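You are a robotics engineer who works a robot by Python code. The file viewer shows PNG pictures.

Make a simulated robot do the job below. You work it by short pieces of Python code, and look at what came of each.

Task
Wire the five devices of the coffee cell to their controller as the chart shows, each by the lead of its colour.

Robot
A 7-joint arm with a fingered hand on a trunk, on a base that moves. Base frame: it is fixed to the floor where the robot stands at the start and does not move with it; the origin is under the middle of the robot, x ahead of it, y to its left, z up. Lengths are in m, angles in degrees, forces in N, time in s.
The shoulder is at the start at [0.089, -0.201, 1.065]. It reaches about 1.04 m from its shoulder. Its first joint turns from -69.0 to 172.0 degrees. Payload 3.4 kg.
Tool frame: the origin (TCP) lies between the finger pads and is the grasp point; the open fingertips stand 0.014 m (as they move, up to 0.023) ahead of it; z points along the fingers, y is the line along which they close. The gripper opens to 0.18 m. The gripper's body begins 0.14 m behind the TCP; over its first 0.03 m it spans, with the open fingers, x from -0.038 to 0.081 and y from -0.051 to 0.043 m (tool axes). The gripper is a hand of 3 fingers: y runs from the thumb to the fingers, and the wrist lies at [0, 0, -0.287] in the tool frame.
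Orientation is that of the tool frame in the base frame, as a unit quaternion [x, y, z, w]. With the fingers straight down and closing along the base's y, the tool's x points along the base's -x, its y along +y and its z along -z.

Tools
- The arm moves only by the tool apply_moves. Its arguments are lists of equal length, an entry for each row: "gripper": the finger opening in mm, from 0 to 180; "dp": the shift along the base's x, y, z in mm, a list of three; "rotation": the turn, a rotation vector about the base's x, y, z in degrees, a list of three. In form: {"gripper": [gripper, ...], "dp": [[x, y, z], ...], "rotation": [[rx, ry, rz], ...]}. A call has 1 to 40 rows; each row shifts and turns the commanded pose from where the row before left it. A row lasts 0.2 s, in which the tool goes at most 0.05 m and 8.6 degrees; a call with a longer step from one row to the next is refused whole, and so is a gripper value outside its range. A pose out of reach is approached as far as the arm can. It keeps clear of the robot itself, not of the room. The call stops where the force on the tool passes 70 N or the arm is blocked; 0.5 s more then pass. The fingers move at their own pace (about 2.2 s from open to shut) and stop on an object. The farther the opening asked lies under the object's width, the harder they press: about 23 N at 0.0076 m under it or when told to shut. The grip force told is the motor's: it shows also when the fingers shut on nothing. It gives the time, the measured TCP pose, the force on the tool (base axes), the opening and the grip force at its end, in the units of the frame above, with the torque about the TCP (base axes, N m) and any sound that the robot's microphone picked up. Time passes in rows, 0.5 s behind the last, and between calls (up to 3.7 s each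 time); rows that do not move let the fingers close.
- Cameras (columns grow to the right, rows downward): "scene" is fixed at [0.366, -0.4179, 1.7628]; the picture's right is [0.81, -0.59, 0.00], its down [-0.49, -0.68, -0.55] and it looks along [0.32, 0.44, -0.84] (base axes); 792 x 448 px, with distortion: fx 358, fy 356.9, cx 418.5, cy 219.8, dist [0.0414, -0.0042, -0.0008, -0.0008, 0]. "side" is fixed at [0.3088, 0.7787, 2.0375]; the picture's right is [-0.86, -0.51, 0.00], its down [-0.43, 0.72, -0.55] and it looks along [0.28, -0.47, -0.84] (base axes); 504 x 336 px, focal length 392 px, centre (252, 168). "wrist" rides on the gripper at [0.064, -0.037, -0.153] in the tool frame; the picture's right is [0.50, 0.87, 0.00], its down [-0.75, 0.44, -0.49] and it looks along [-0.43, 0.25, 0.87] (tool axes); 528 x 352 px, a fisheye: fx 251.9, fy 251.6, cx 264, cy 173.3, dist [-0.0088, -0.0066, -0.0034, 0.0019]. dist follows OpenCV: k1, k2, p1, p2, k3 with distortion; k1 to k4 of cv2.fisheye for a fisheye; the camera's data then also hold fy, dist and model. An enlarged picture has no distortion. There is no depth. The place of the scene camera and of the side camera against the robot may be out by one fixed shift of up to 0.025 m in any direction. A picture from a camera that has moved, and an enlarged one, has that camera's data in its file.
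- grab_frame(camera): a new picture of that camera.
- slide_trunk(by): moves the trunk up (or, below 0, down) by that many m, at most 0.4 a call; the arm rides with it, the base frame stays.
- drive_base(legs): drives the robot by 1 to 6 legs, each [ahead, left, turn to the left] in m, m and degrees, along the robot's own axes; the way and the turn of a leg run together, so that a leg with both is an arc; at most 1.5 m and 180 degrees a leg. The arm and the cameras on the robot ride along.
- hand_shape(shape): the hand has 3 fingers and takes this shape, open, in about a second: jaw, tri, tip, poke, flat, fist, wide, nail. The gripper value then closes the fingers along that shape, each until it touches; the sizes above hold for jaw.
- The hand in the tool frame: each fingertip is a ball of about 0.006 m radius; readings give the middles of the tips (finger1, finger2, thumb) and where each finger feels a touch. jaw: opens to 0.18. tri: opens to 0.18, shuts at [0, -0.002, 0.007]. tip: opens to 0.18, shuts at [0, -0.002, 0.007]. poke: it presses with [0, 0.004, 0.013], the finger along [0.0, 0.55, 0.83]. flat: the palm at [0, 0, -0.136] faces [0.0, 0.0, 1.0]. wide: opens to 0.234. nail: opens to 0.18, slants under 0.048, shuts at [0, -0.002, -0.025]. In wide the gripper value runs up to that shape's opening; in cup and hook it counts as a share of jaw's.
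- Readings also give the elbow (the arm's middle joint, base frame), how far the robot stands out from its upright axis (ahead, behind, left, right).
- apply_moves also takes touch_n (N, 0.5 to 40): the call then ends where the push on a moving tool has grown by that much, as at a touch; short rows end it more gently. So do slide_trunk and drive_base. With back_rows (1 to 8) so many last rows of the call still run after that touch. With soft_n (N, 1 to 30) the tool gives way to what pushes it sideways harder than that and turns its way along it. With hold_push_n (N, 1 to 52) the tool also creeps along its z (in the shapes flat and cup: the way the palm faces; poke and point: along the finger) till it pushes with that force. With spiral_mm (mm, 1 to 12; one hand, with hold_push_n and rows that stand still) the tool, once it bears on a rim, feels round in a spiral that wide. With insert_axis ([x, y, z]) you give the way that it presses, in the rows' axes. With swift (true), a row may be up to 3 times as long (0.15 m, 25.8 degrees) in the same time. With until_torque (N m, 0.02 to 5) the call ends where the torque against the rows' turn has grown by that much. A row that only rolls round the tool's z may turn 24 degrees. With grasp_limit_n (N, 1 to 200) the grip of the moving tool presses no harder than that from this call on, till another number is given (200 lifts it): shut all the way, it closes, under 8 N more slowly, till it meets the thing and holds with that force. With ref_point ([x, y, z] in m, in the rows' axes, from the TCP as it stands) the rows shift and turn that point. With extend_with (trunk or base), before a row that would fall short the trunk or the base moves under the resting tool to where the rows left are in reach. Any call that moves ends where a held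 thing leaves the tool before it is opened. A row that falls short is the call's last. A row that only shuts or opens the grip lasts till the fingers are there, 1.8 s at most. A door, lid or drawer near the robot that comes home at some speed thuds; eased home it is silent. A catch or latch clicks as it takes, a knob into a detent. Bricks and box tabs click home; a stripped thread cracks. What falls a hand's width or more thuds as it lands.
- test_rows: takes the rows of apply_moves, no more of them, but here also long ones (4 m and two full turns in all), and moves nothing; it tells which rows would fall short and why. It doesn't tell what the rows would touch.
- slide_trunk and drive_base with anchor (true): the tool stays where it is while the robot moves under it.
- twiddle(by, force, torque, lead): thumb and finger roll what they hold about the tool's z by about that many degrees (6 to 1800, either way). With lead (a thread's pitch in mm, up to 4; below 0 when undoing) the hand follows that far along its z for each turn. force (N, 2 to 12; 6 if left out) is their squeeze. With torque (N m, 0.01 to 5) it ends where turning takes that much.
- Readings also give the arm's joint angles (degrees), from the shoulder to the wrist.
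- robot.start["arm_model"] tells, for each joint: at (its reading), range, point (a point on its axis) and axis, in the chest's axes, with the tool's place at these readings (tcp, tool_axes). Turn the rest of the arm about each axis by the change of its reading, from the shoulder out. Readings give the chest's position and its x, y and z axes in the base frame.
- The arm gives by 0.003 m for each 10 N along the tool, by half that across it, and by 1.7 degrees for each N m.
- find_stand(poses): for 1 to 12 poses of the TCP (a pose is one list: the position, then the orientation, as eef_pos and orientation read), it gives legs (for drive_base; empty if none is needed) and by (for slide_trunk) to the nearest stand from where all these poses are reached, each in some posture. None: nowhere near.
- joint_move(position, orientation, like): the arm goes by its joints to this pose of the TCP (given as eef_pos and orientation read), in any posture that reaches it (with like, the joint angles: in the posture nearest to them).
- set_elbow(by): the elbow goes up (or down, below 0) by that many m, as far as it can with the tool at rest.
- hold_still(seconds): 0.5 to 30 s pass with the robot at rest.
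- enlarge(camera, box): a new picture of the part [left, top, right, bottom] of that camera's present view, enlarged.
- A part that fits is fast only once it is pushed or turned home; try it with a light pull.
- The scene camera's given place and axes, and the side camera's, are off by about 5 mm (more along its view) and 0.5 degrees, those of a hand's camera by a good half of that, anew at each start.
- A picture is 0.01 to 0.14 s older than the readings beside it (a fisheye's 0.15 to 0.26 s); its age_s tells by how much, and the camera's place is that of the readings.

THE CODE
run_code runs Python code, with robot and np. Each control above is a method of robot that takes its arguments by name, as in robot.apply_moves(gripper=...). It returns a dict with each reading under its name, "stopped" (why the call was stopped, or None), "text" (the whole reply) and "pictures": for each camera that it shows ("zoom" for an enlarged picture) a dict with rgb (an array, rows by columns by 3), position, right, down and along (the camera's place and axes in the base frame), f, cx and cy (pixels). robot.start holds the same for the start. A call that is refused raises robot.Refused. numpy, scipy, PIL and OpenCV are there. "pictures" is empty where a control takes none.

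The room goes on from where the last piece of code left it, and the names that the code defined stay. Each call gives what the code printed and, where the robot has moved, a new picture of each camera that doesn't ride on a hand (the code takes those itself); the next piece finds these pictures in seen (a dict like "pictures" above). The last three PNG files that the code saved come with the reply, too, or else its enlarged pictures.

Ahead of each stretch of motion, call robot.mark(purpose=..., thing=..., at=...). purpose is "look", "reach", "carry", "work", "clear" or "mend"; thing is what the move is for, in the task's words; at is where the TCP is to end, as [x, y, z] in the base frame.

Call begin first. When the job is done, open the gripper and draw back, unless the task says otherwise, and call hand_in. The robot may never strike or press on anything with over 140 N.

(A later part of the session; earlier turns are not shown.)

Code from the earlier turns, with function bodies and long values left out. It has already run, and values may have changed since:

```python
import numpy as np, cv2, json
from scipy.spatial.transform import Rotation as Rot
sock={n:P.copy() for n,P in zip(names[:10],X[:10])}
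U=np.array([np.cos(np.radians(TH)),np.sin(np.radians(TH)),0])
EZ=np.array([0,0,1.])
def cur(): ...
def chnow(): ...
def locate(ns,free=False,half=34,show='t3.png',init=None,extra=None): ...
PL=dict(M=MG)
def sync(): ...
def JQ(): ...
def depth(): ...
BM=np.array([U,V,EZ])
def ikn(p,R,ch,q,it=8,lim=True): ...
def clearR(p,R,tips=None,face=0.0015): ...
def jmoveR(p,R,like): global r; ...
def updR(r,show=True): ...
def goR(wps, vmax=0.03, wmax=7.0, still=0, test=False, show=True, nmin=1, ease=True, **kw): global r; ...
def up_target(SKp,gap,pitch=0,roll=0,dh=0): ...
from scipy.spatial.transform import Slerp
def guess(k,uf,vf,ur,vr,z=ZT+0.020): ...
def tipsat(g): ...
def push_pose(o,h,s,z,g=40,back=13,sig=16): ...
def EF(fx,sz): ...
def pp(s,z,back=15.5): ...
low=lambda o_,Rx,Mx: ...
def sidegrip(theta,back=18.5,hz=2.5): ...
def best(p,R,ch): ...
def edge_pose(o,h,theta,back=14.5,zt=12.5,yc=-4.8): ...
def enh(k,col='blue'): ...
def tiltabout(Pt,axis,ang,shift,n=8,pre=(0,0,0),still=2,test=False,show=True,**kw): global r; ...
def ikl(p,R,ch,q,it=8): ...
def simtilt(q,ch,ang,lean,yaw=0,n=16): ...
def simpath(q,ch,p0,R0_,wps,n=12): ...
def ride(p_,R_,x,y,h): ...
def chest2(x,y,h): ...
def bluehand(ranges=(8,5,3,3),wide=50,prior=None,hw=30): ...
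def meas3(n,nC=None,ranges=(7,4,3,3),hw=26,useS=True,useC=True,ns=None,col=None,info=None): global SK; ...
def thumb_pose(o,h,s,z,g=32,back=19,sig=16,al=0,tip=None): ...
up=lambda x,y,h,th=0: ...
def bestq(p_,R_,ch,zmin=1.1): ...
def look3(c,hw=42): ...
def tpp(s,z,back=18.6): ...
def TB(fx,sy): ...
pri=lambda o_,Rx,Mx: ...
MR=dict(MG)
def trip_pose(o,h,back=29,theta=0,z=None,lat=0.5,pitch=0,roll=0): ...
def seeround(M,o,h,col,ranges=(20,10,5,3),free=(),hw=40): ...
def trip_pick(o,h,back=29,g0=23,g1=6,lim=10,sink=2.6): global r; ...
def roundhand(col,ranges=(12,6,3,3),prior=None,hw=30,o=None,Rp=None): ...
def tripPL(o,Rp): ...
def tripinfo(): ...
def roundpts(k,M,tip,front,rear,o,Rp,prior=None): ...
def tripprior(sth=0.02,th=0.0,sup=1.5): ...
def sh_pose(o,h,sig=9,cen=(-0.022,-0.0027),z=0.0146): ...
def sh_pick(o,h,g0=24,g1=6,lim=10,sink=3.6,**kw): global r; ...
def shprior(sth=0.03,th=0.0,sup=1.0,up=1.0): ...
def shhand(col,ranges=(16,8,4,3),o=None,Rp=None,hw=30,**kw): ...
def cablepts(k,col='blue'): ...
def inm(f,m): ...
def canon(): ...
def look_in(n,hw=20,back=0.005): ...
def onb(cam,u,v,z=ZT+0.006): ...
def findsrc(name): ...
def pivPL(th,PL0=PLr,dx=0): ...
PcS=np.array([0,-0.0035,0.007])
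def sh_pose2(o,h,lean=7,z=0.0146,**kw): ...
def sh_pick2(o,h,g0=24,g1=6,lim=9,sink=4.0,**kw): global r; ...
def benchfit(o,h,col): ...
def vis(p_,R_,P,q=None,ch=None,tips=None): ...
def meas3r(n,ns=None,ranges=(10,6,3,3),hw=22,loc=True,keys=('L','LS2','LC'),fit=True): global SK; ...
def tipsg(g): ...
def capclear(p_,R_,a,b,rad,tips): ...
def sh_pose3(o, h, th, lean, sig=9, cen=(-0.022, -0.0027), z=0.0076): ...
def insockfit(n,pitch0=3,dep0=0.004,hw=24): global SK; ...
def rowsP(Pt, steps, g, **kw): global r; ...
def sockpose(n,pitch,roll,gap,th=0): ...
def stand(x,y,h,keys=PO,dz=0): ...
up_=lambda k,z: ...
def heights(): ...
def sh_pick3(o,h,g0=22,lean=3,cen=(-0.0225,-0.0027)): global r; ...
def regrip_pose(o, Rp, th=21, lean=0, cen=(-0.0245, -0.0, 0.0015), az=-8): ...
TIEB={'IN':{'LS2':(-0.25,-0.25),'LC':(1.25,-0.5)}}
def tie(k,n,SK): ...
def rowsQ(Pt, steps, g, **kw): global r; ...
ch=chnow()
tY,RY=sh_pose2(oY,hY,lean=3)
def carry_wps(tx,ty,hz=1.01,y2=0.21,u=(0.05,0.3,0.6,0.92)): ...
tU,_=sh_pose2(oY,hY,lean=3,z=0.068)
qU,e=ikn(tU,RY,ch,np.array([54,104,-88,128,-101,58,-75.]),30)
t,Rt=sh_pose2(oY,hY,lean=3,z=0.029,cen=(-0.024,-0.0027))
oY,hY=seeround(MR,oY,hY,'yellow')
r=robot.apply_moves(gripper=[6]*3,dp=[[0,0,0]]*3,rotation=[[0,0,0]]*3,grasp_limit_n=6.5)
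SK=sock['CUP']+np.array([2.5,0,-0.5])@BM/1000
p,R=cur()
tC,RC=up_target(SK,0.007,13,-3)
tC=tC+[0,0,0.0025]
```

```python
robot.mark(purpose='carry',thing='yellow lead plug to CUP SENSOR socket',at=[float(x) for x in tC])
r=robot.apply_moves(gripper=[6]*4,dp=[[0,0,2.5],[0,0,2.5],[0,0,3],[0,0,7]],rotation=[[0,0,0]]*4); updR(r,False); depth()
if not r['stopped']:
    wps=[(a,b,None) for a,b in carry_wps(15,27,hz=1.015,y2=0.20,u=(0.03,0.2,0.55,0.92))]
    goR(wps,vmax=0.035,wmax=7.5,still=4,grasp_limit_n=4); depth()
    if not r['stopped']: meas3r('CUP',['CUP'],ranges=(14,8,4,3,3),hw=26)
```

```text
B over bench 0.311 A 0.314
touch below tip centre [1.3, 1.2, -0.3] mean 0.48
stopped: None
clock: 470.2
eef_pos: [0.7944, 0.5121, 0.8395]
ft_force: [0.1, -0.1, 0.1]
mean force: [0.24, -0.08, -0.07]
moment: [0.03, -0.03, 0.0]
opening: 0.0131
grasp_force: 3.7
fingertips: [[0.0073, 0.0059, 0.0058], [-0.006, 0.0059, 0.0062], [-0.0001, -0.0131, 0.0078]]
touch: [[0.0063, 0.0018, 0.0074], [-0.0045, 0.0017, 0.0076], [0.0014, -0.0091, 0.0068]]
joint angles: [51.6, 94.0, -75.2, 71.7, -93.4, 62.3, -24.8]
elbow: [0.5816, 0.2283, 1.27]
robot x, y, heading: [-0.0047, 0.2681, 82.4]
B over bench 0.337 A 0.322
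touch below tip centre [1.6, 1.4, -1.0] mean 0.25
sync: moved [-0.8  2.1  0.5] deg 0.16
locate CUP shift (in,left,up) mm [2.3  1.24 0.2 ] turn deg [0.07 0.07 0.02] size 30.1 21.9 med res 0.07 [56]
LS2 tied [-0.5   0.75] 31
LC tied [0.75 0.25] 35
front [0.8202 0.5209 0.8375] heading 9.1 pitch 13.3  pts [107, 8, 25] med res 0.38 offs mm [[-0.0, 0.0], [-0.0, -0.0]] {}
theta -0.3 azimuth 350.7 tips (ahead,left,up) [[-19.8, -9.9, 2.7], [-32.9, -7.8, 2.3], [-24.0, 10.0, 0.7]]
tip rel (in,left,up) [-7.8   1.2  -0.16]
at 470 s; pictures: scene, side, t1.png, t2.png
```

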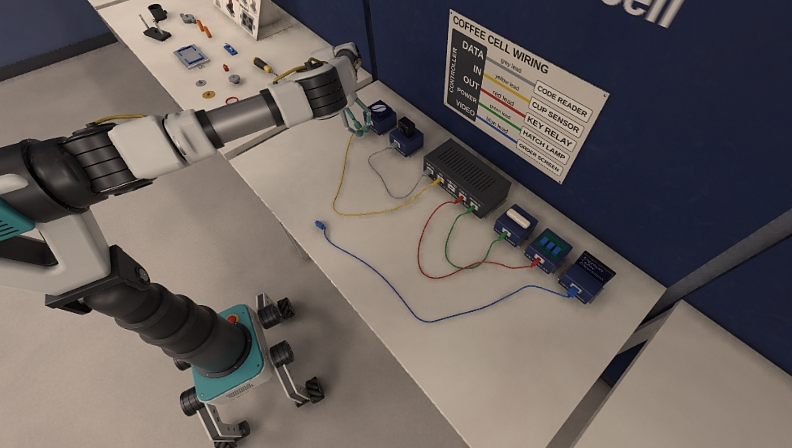

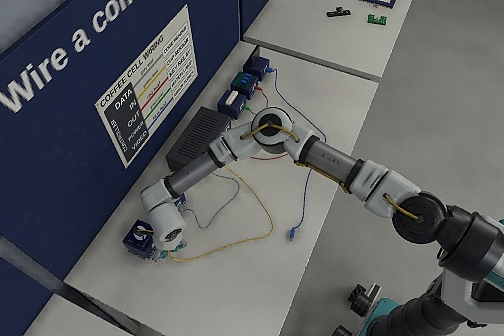

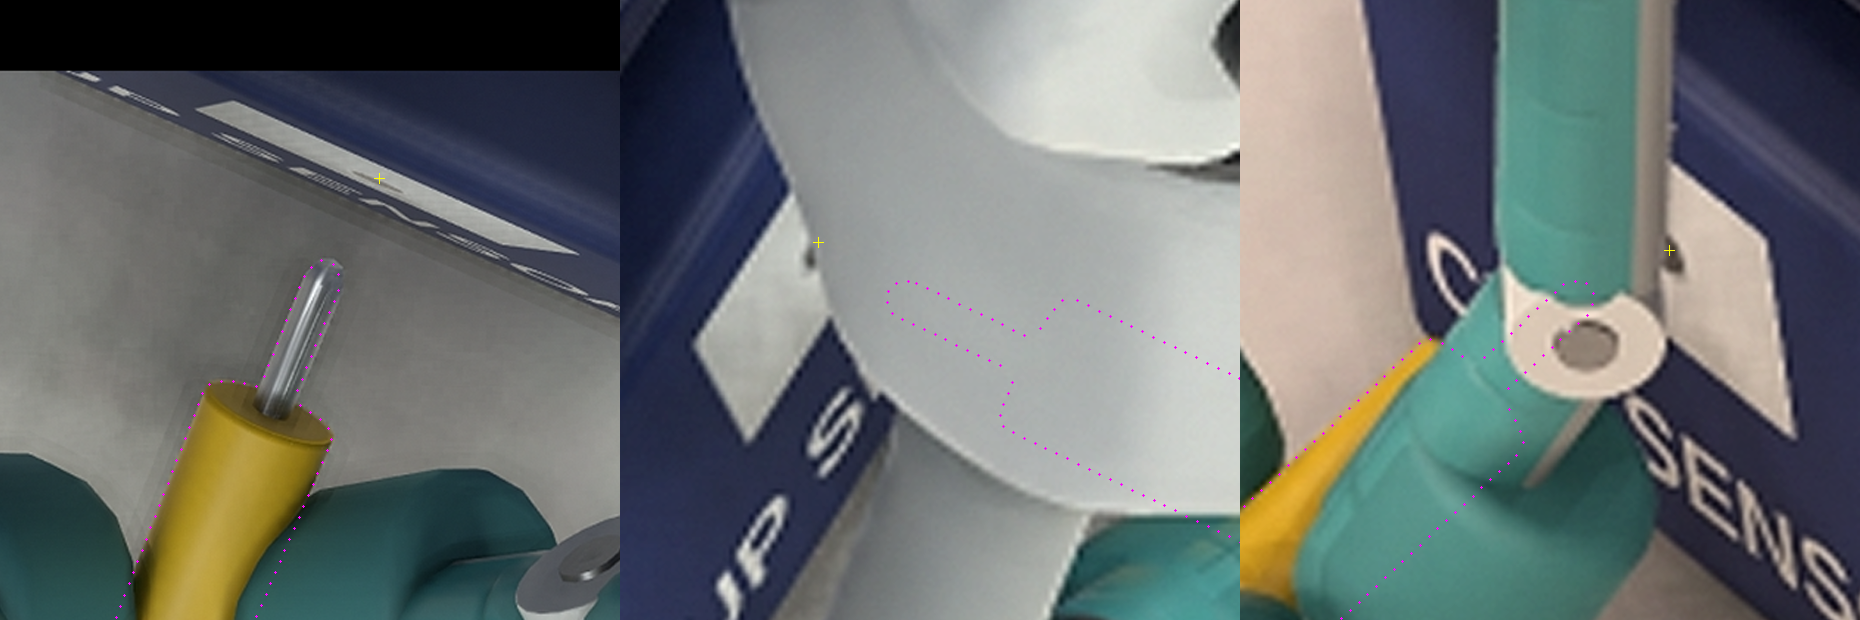

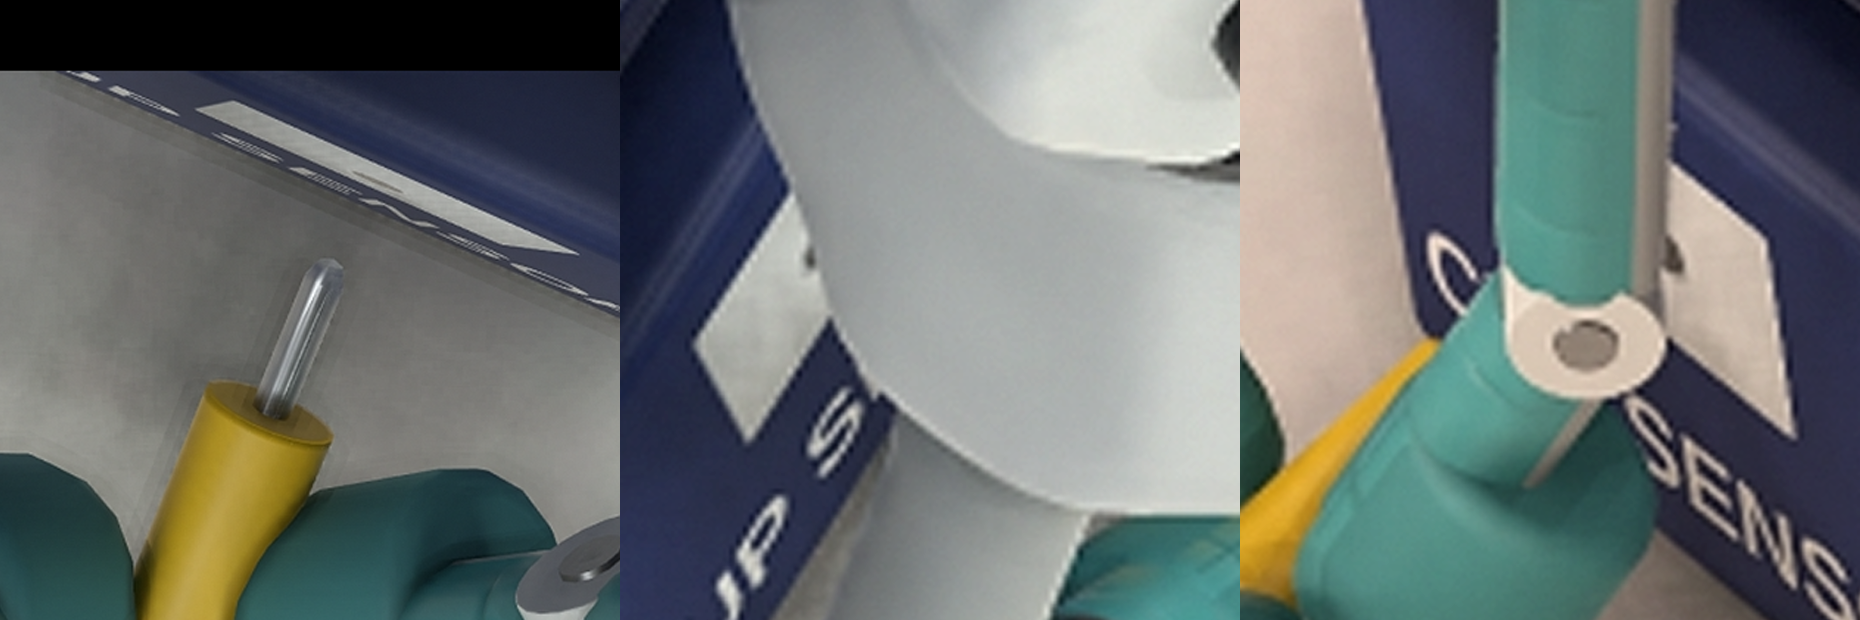

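```python
robot.mark(purpose='work',thing='yellow plug into CUP SENSOR socket',at=(cur()[0]+U*0.021+EZ*0.008).tolist())
rowsQ(PL['tip'],[(1.8,-0.6,0.2,-0.5,-1.5),(2.2,-0.6,0.2,-0.5,-1.5),(2.0,0,0.05,0,0),(1.4,0,0.05,0,0),(1.3,0,0.05,0,0),(1.3,0,0.05,0,0),(1.3,0,0.05,0,0)],[6]*7,touch_n=3.2)
meas3r('CUP',loc=False,fit=False); p,R=cur(); print(clearR(p,R))
```

```text
stopped: None
clock: 472.1
eef_pos: [0.8045, 0.5141, 0.8423]
ft_force: [-3.3, 0.3, 0.1]
moment: [0.03, 0.02, 0.0]
opening: 0.0128
grasp_force: 4.4
fingertips: [[0.0058, 0.0054, 0.0054], [-0.0072, 0.0056, 0.0058], [0.0007, -0.0141, 0.0068]]
touch: [[0.0047, 0.0015, 0.0073], [-0.0062, 0.0009, 0.008], [0.0015, -0.0094, 0.0077]]
joint angles: [52.1, 92.3, -74.2, 67.6, -92.3, 64.6, -25.1]
elbow: [0.5804, 0.2355, 1.2661]
robot x, y, heading: [-0.0047, 0.2681, 82.4]
B over bench 0.341 A 0.326
touch below tip centre [1.9, 2.2, 0.9] mean 1.48
F [-3.2  0.7  0.1] M [0.03 0.02 0.  ]
sync: moved [-0.2  1.1  0.2] deg 0.24
LS2 tied [-5. -8.] 5
LC tied [ 0.75 -0.25] 34
tip rel (in,left,up) [ 3.08 -1.12  1.62]
{'CUP': (9.6, 0), 'table': 36.5, 'palm': 171.9, 'wrist': 193.2}
at 472 s; pictures: scene, side, t1.png, t2.png
```

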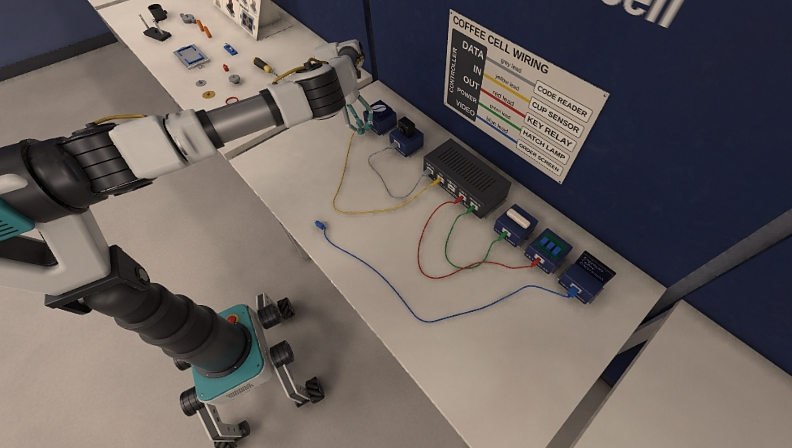

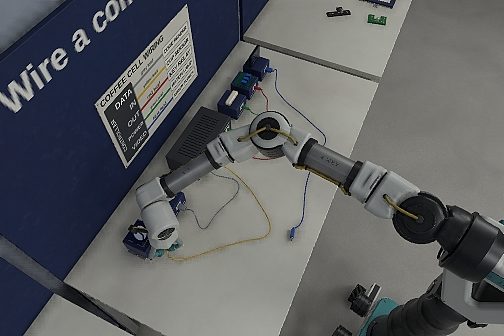

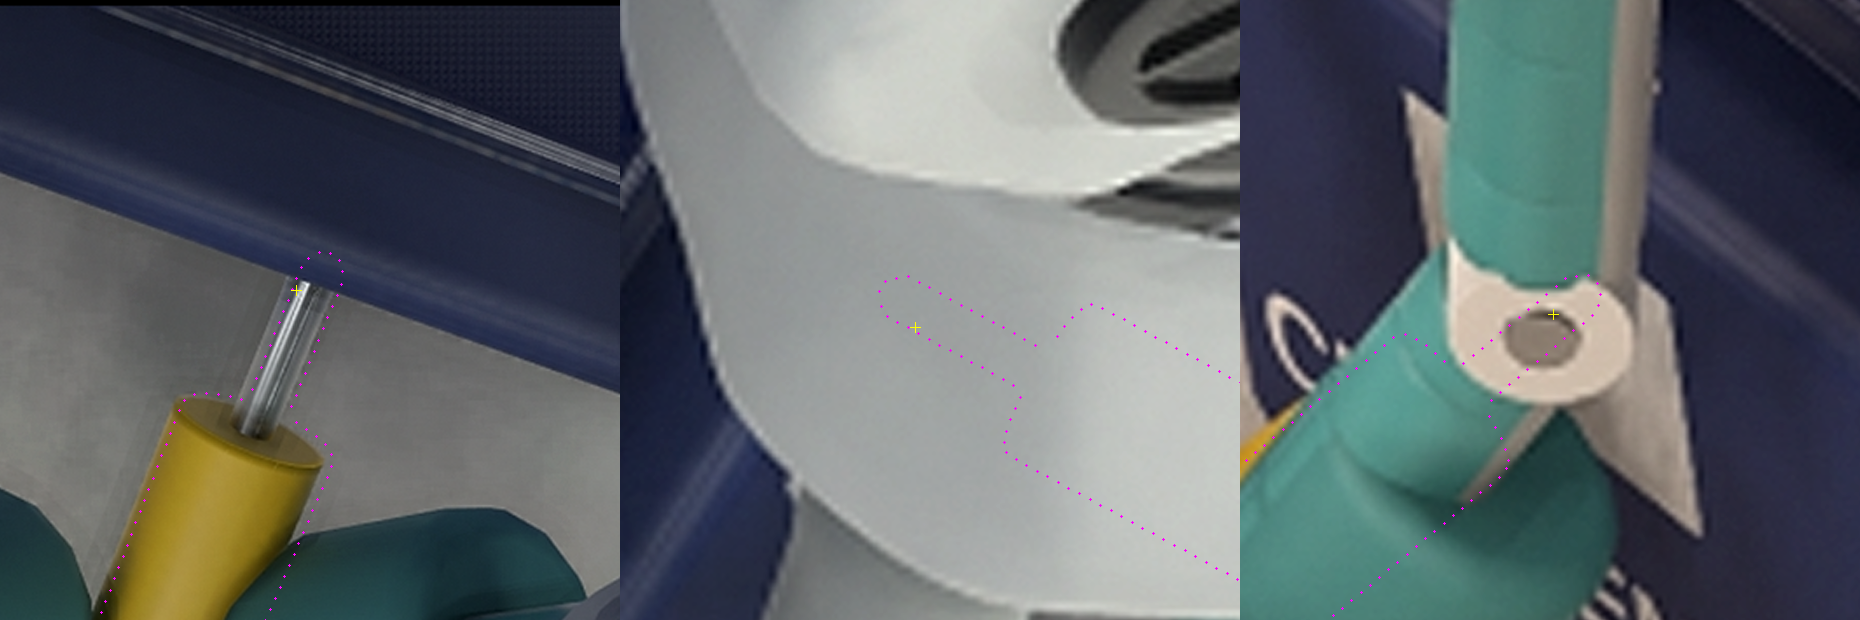

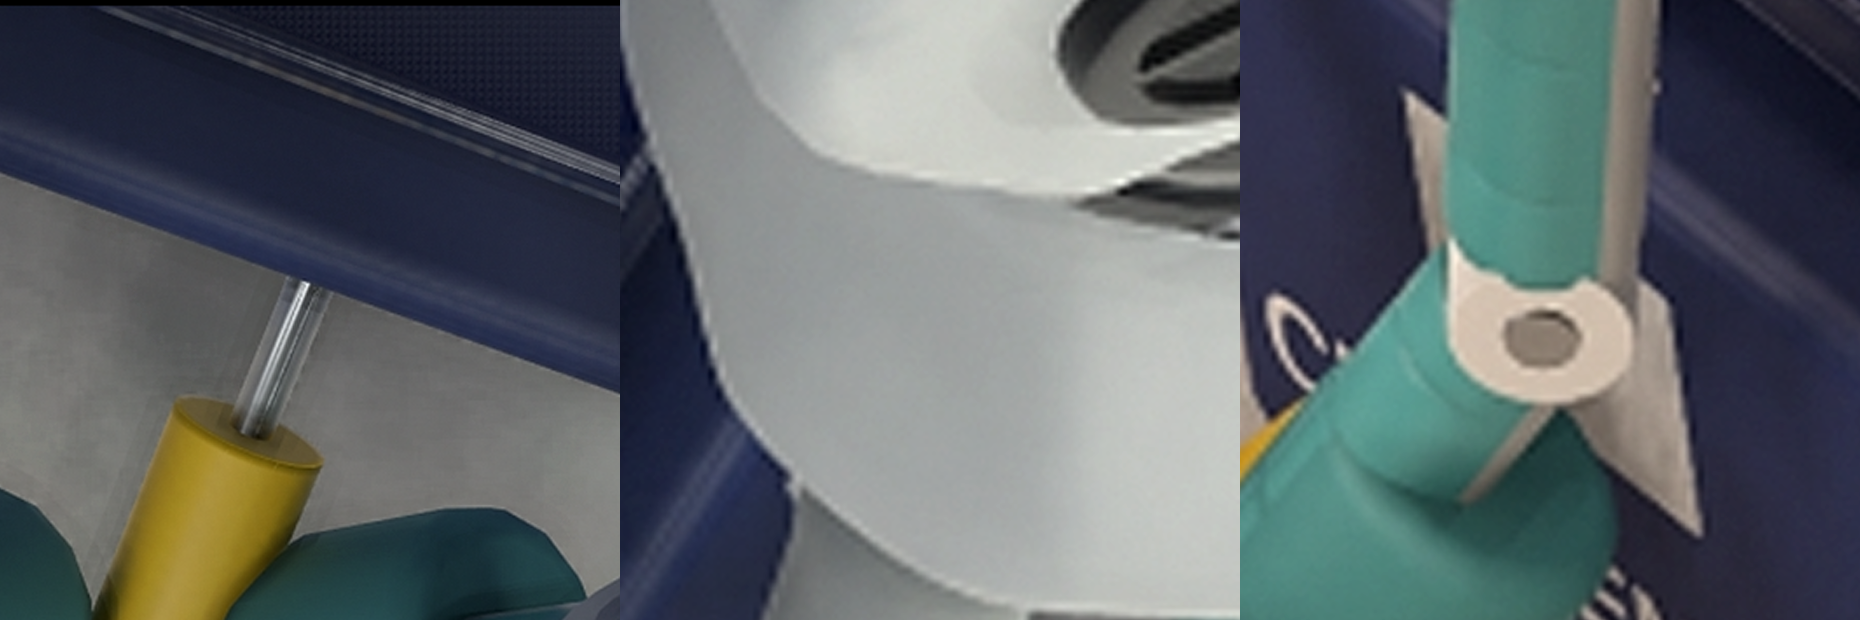

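```python
Pm=PL['tip']-PL['d']*0.001
rowsQ(Pm,[(-0.5,0.3,0,-2.5,0),(0,0.3,0,-3.3,0),(0.4,0,0,-3.0,0),(1.2,0,0,-1.7,0)]+[(1.4,0,0,0,0)]*3+[(1.0,0,0,0,0)],[6]*8,grasp_limit_n=7.5,touch_n=5)
TIEB['CUP']={'LS2':(-0.5,0.75),'LC':(0.75,0.0)}
meas3r('CUP',loc=False,fit=False); p,R=cur(); print(clearR(p,R))
```

```text
stopped: None
clock: 474.0
eef_pos: [0.8119, 0.517, 0.8498]
ft_force: [-5.1, -0.7, 0.2]
moment: [0.01, 0.04, 0.03]
opening: 0.0125
grasp_force: 7.8
fingertips: [[0.0046, 0.0059, 0.0049], [-0.0065, 0.005, 0.0064], [-0.0003, -0.0117, 0.007]]
touch: [[0.0033, 0.0028, 0.0068], [-0.0041, 0.0021, 0.0075], [0.0003, -0.0093, 0.0081]]
joint angles: [53.9, 86.4, -72.1, 51.2, -83.5, 74.8, -40.2]
elbow: [0.5789, 0.2684, 1.2411]
robot x, y, heading: [-0.0047, 0.2681, 82.4]
B over bench 0.346 A 0.342
touch below tip centre [1.9, 1.1, 1.1] mean 1.3
F [-5.1 -0.1  0.2] M [0.01 0.04 0.03]
sync: moved [-1.5  0.5  0.2] deg 0.32
tip rel (in,left,up) [8.75 0.59 1.79]
{'CUP': (3.7, 0), 'table': 45.0, 'palm': 190.5, 'wrist': 204.9}
at 474 s; pictures: scene, side, t1.png, t2.png
```

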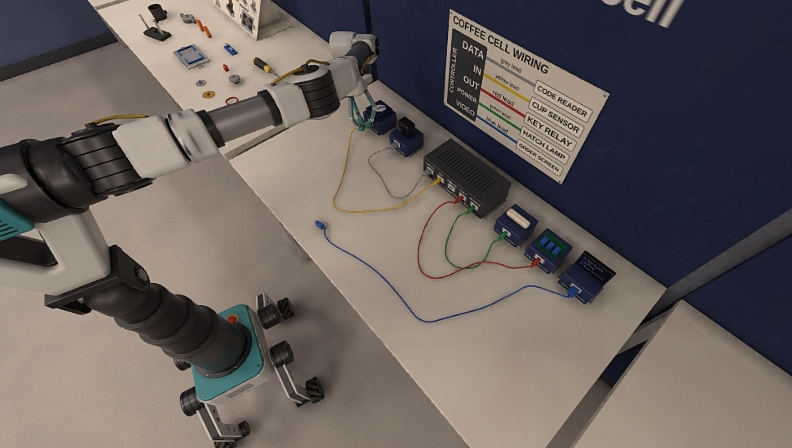

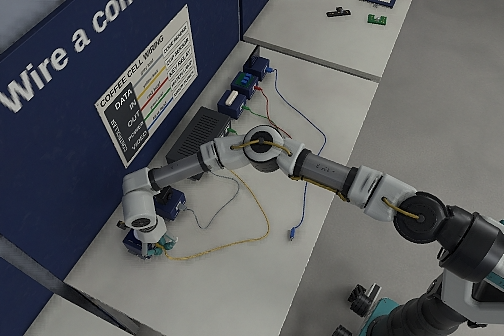

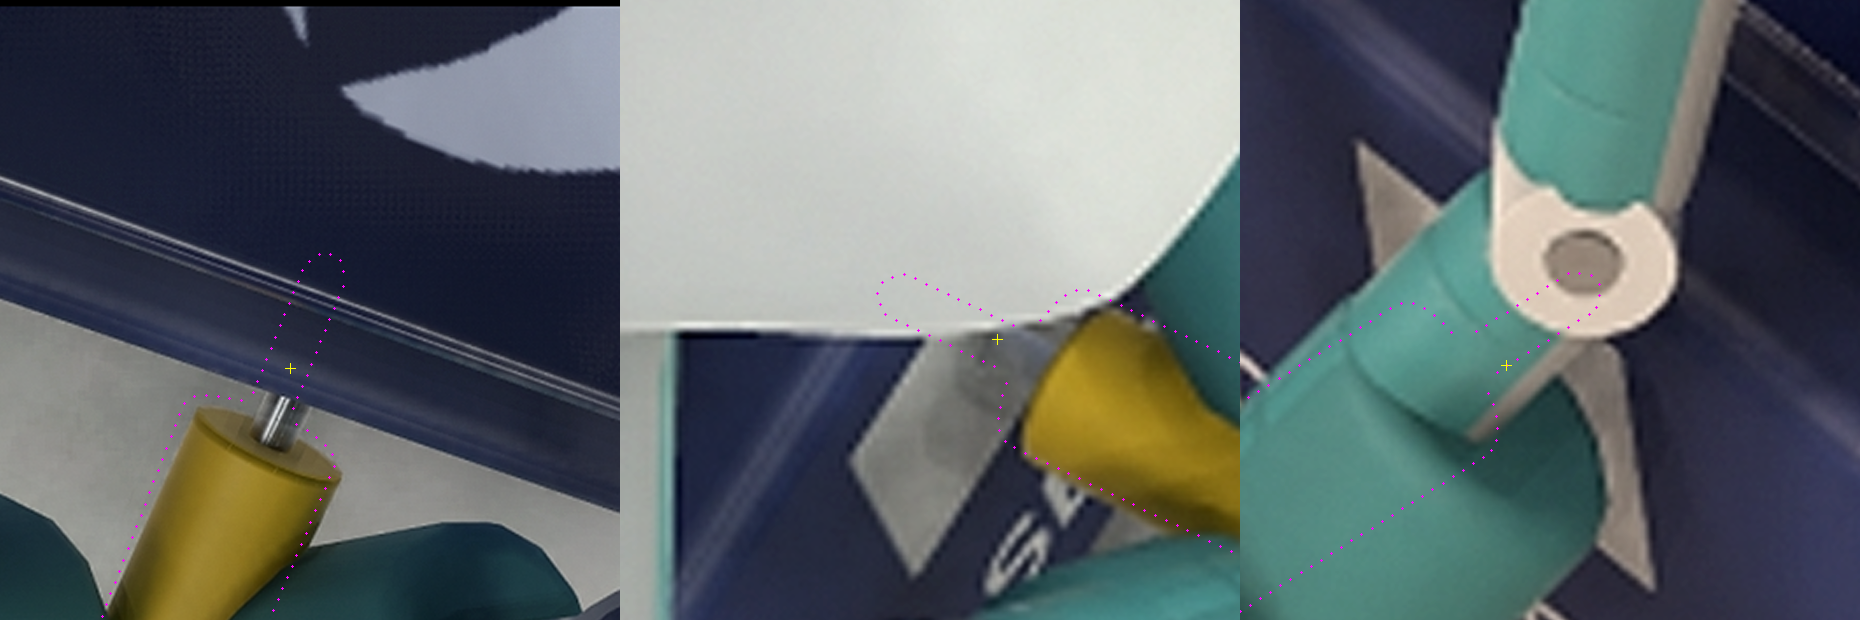

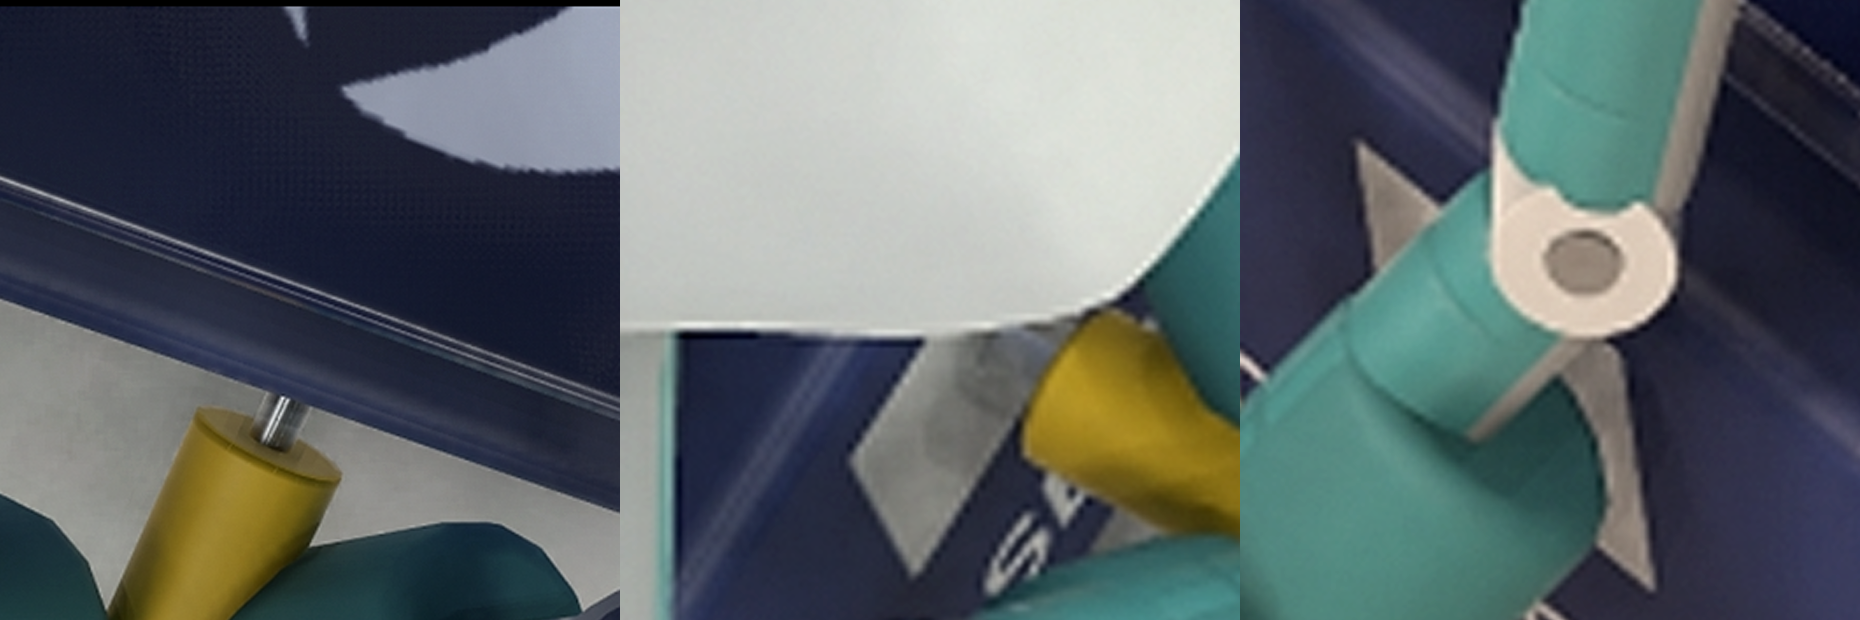

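```python
rowsQ(PcS,[(-1.8,0,0,0,0),(-1.7,0,-0.2,2,0),(-0.5,0,-0.3,3.6,0),(0,0,-0.3,3.6,0),(0,0,0,2.8,0),(0,0,0,0,0),(0,0,0,0,0)],[6]*7,grasp_limit_n=1.2)
insockfit('CUP',2,0.007,hw=28); p,R=cur(); print(clearR(p,R))
```

```text
stopped: None
clock: 475.4
eef_pos: [0.8064, 0.5173, 0.8493]
ft_force: [1.1, -0.6, 0.3]
mean force: [0.63, -0.79, 0.61]
moment: [0.0, -0.01, 0.02]
opening: 0.0129
grasp_force: 1.1
fingertips: [[0.0091, 0.0059, 0.0059], [-0.0073, 0.0062, 0.0063], [0.0001, -0.0125, 0.0073]]
touch: [[0.0075, 0.0005, 0.0086], [-0.0069, 0.0011, 0.0087], [0.0008, -0.008, 0.0082]]
joint angles: [51.6, 93.0, -73.1, 69.1, -94.0, 64.4, -23.5]
elbow: [0.5778, 0.2344, 1.2676]
robot x, y, heading: [-0.0046, 0.2681, 82.4]
B over bench 0.346 A 0.330
touch below tip centre [2.7, 2.4, 0.9] mean 1.72
F [ 0.5 -0.9  0.6] M [-0.   -0.01  0.02]
sync: moved [ 1.8 -2.1 -0.7] deg 0.19
front [0.8359 0.5211 0.8407] heading 6.5 pitch -0.9  pts [51, 4, 12] med res 0.48 offs mm [[-0.0, 0.0], [-0.0, 0.0]] {}
theta 14.3 azimuth 349.2 tips (ahead,left,up) [[-19.2, -10.7, 3.5], [-34.8, -7.9, -0.9], [-24.1, 9.0, 0.8]]
tip rel (in,left,up) [ 8.22 -0.89 -0.2 ]
{'CUP': (8.0, 0), 'table': 41.8, 'palm': 175.9, 'wrist': 198.3}
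at 475 s; pictures: scene, side, t1.png
```

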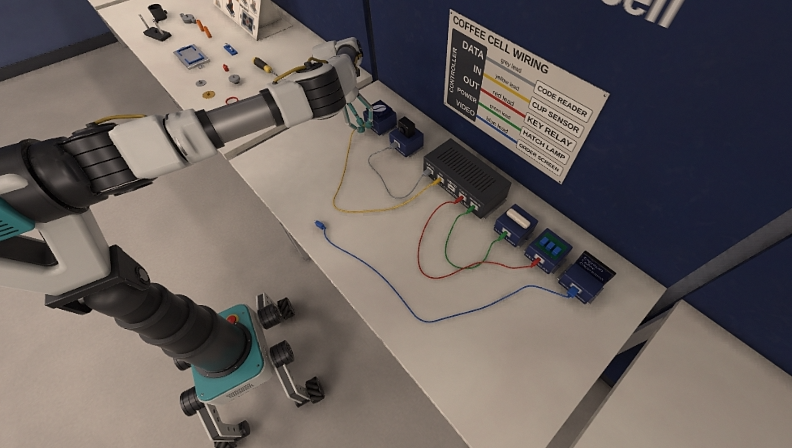

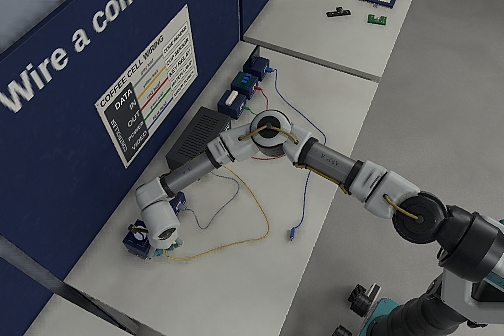

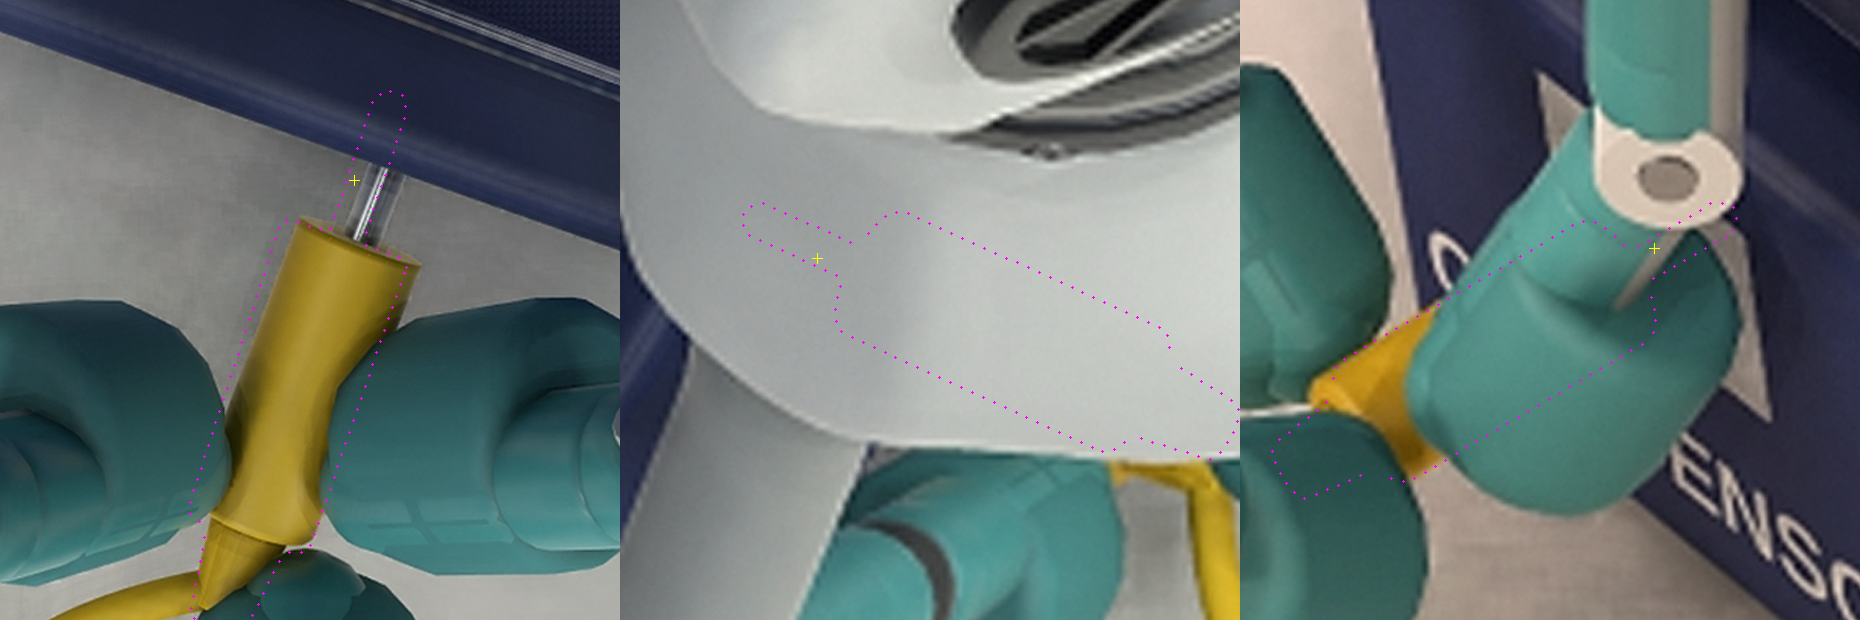

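```python
rowsQ(PcS,[(0.3,-0.3,0.2,0,0),(0.6,-0.2,0.2,0,0),(1.2,0,0.2,0,0)]+[(1.4,0,0.05,0,0)]*9,[6]*12,grasp_limit_n=17,touch_n=14)
look_in('CUP',28,0.018)
```

```text
stopped: stopped in row 12: the force on the tool changed by as much as was asked; the commanded pose now lies on the row's line, as far along as the tool got
clock: 478.3
eef_pos: [0.8129, 0.5172, 0.8507]
ft_force: [-3.9, -1.4, 4.1]
moment: [0.0, 0.01, -0.01]
opening: 0.0093
grasp_force: 4.8
fingertips: [[0.0035, 0.0064, 0.0064], [-0.0058, 0.005, 0.0056], [0.0, -0.0081, 0.0058]]
touch: [[0.0022, 0.0044, 0.0105], [-0.0028, 0.0043, 0.0091], [-0.0007, -0.0051, 0.0089]]
joint angles: [51.5, 92.2, -72.6, 66.8, -93.2, 64.7, -25.4]
elbow: [0.5813, 0.2377, 1.2658]
robot x, y, heading: [-0.0044, 0.2681, 82.4]
B over bench 0.349 A 0.334
touch below tip centre [4.1, 3.5, 3.1] mean 3.45
F [-4.  -1.   4.1] M [ 0.    0.01 -0.01]
sync: moved [-0.9 -0.9  0.1] deg 0.35
tip rel (in,left,up) [12.11 -0.12  1.95]
at 478 s; pictures: scene, side, t1.png
```

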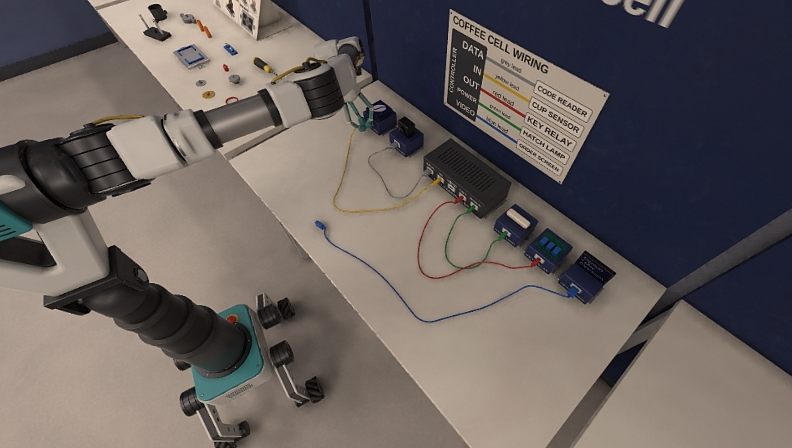

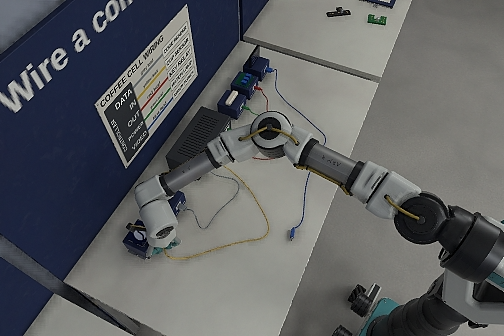

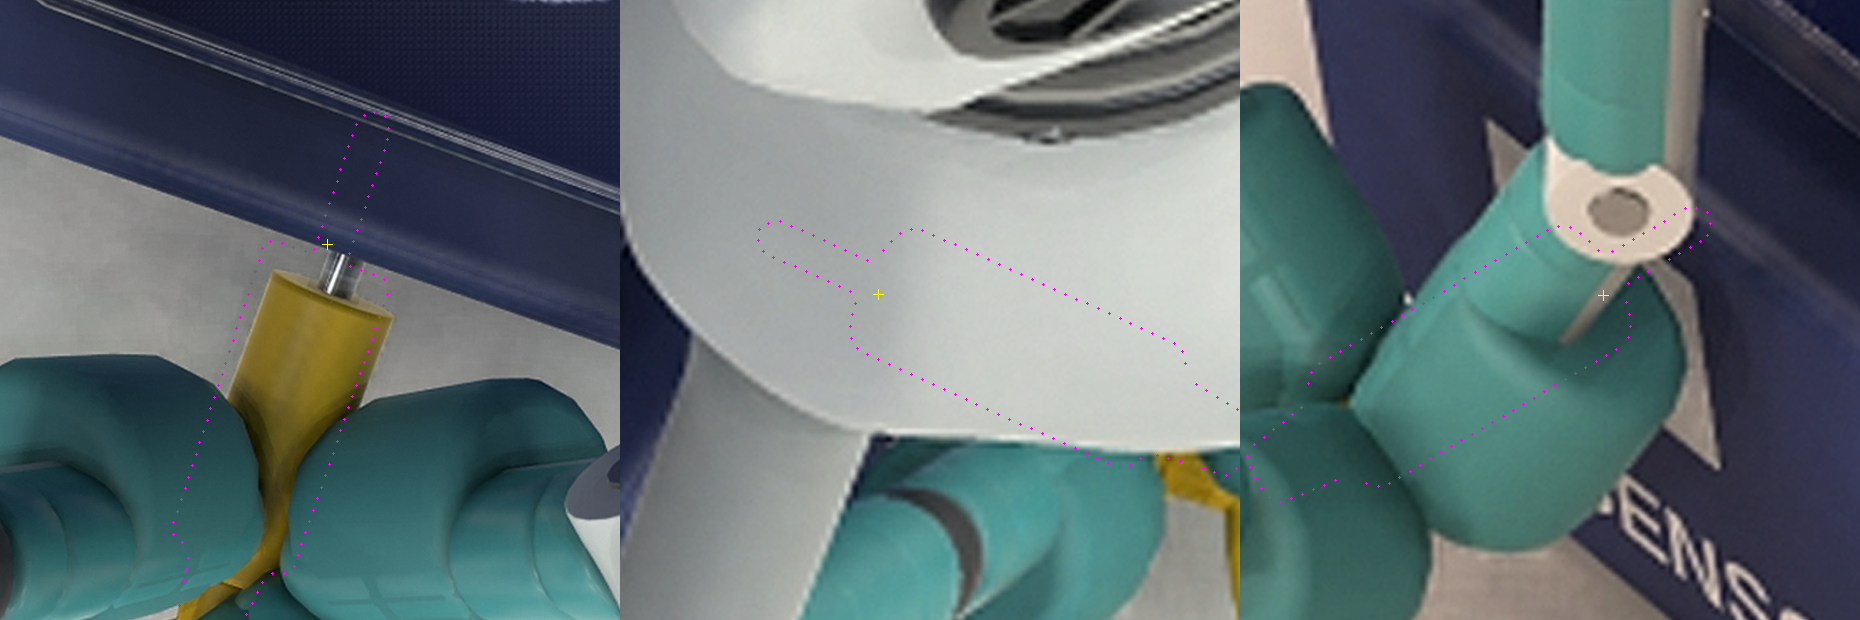

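```python
p,R=cur(); print(clearR(p,R))
robot.mark(purpose='mend',thing='yellow plug part-way in CUP SENSOR socket',at=(p-U*0.005-EZ*0.004).tolist())
rowsQ(PcS,[(-2.2,0,0.3,0,0),(-2.2,0,0.3,2,0),(-1.8,0,0,3,0),(-0.5,0,-1,2,0),(0,0,-2,0,0),(0,0,-1.5,0,0),(0,0,0,0,0),(0,0,0,0,0),(0,0,0,0,0)],[6,9,15,21,22,22,22,22,22],grasp_limit_n=1.5)
sync(); SK,RK=locate(['CUP'],show=None,init=SK-sock['CUP']); insockfit('CUP',2,0.0095,hw=28); p,R=cur(); print(clearR(p,R))
```

```text
{'CUP': (8.4, 0), 'table': 44.8, 'palm': 178.3, 'wrist': 200.5}
stopped: None
clock: 480.3
eef_pos: [0.8053, 0.5158, 0.8448]
ft_force: [0.1, 0.2, -0.4]
mean force: [0.05, 0.04, 0.05]
moment: [0.0, 0.01, 0.01]
opening: 0.0221
grasp_force: 0.2
fingertips: [[0.0137, 0.0086, 0.0073], [-0.0141, 0.0081, 0.006], [0.0007, -0.016, 0.0067]]
joint angles: [50.0, 94.7, -73.0, 76.5, -103.1, 60.9, -13.1]
elbow: [0.5795, 0.2258, 1.2746]
robot x, y, heading: [-0.0047, 0.2681, 82.4]
B over bench 0.341 A 0.317
no touch
F [0.1 0.  0. ] M [0.   0.01 0.01]
sync: moved [ 1.8 -0.3 -0.3] deg 0.22
locate CUP shift (in,left,up) mm [ 4.04 -0.03 -1.14] turn deg [0.06 0.14 0.07] size 30.1 21.9 med res 0.09 [54]
sync: moved [0. 0. 0.] deg 0.00
front [0.8384 0.5211 0.8392] heading 6.5 pitch 1.3  pts [136, 17, 48] med res 0.33 offs mm [[0.0, -0.0], [-0.0, -0.0]] {}
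theta 19.0 azimuth 348.9 tips (ahead,left,up) [[-18.1, -13.5, 2.8], [-44.3, -7.7, -4.9], [-25.9, 13.1, 0.7]]
tip rel (in,left,up) [9.02 0.14 0.18]
{'CUP': (7.4, 0), 'table': 33.4, 'palm': 161.5, 'wrist': 187.0}
at 480 s; pictures: scene, side, t1.png
```

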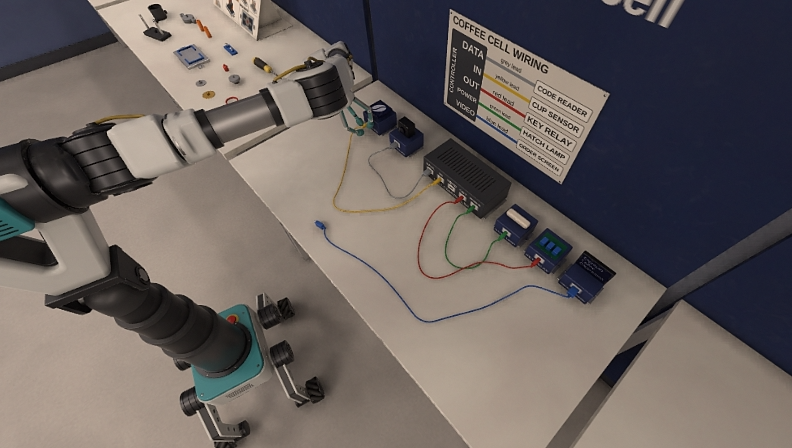

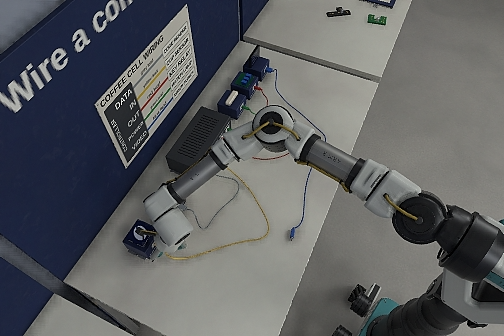

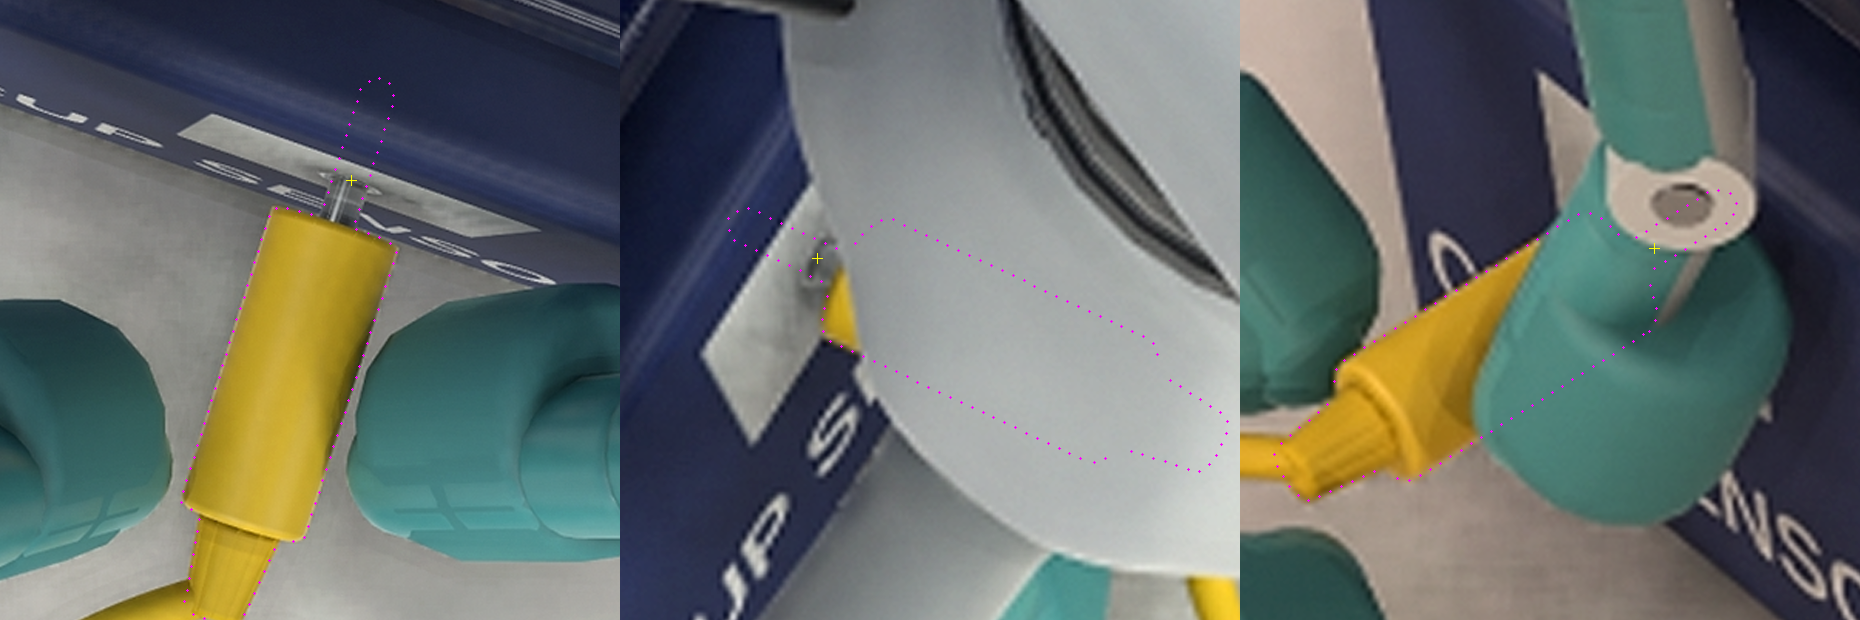

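```python
rowsQ(PcS,[(1.5,0,-0.3,0,0),(1.3,0,-0.2,0,0),(0.3,0,0,0,0),(0,0,0,0,0),(0,0,0,0,0),(0,0,0,0,0)],[21,17,12,6,6,6],grasp_limit_n=9)
sync(); SK,RK=locate(['CUP'],show=None,init=SK-sock['CUP']); insockfit('CUP',1,0.009,hw=28); p,R=cur(); print(clearR(p,R))
```

```text
stopped: None
clock: 481.9
eef_pos: [0.8094, 0.5167, 0.8447]
ft_force: [0.8, -0.3, -0.6]
mean force: [-0.22, -0.41, -0.27]
moment: [-0.02, 0.02, 0.0]
opening: 0.0147
grasp_force: 9.3
fingertips: [[0.0065, 0.0065, 0.0055], [-0.0043, 0.0053, 0.0049], [-0.0001, -0.0126, 0.0066]]
touch: [[0.0043, 0.0021, 0.0058], [-0.0044, 0.0021, 0.0047], [0.0006, -0.0074, 0.0065]]
joint angles: [50.0, 94.5, -72.9, 76.0, -103.0, 60.8, -13.5]
elbow: [0.5809, 0.2258, 1.2741]
robot x, y, heading: [-0.0047, 0.2681, 82.4]
B over bench 0.340 A 0.317
touch below tip centre [0.3, -0.2, -0.1] mean -0.03
F [-0.3 -0.4 -0.3] M [-0.02  0.02  0.  ]
sync: moved [-0.8 -2.2 -0.7] deg 0.23
locate CUP shift (in,left,up) mm [ 2.98 -1.81 -0.85] turn deg [-0.01  0.16  0.05] size 30.1 21.9 med res 0.09 [54]
sync: moved [0. 0. 0.] deg 0.00
front [0.8374 0.5194 0.8398] heading 4.8 pitch -3.2  pts [82, 12, 16] med res 0.44 offs mm [[-0.0, 0.0], [-0.0, 0.0]] {}
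theta 23.7 azimuth 350.4 tips (ahead,left,up) [[-22.3, -10.1, -0.4], [-32.1, -7.1, -4.1], [-24.9, 9.8, -2.8]]
tip rel (in,left,up) [ 8.87 -0.07 -0.59]
{'CUP': (10.5, 0), 'table': 36.8, 'palm': 161.2, 'wrist': 186.5}
at 482 s; pictures: scene, side, t1.png
```

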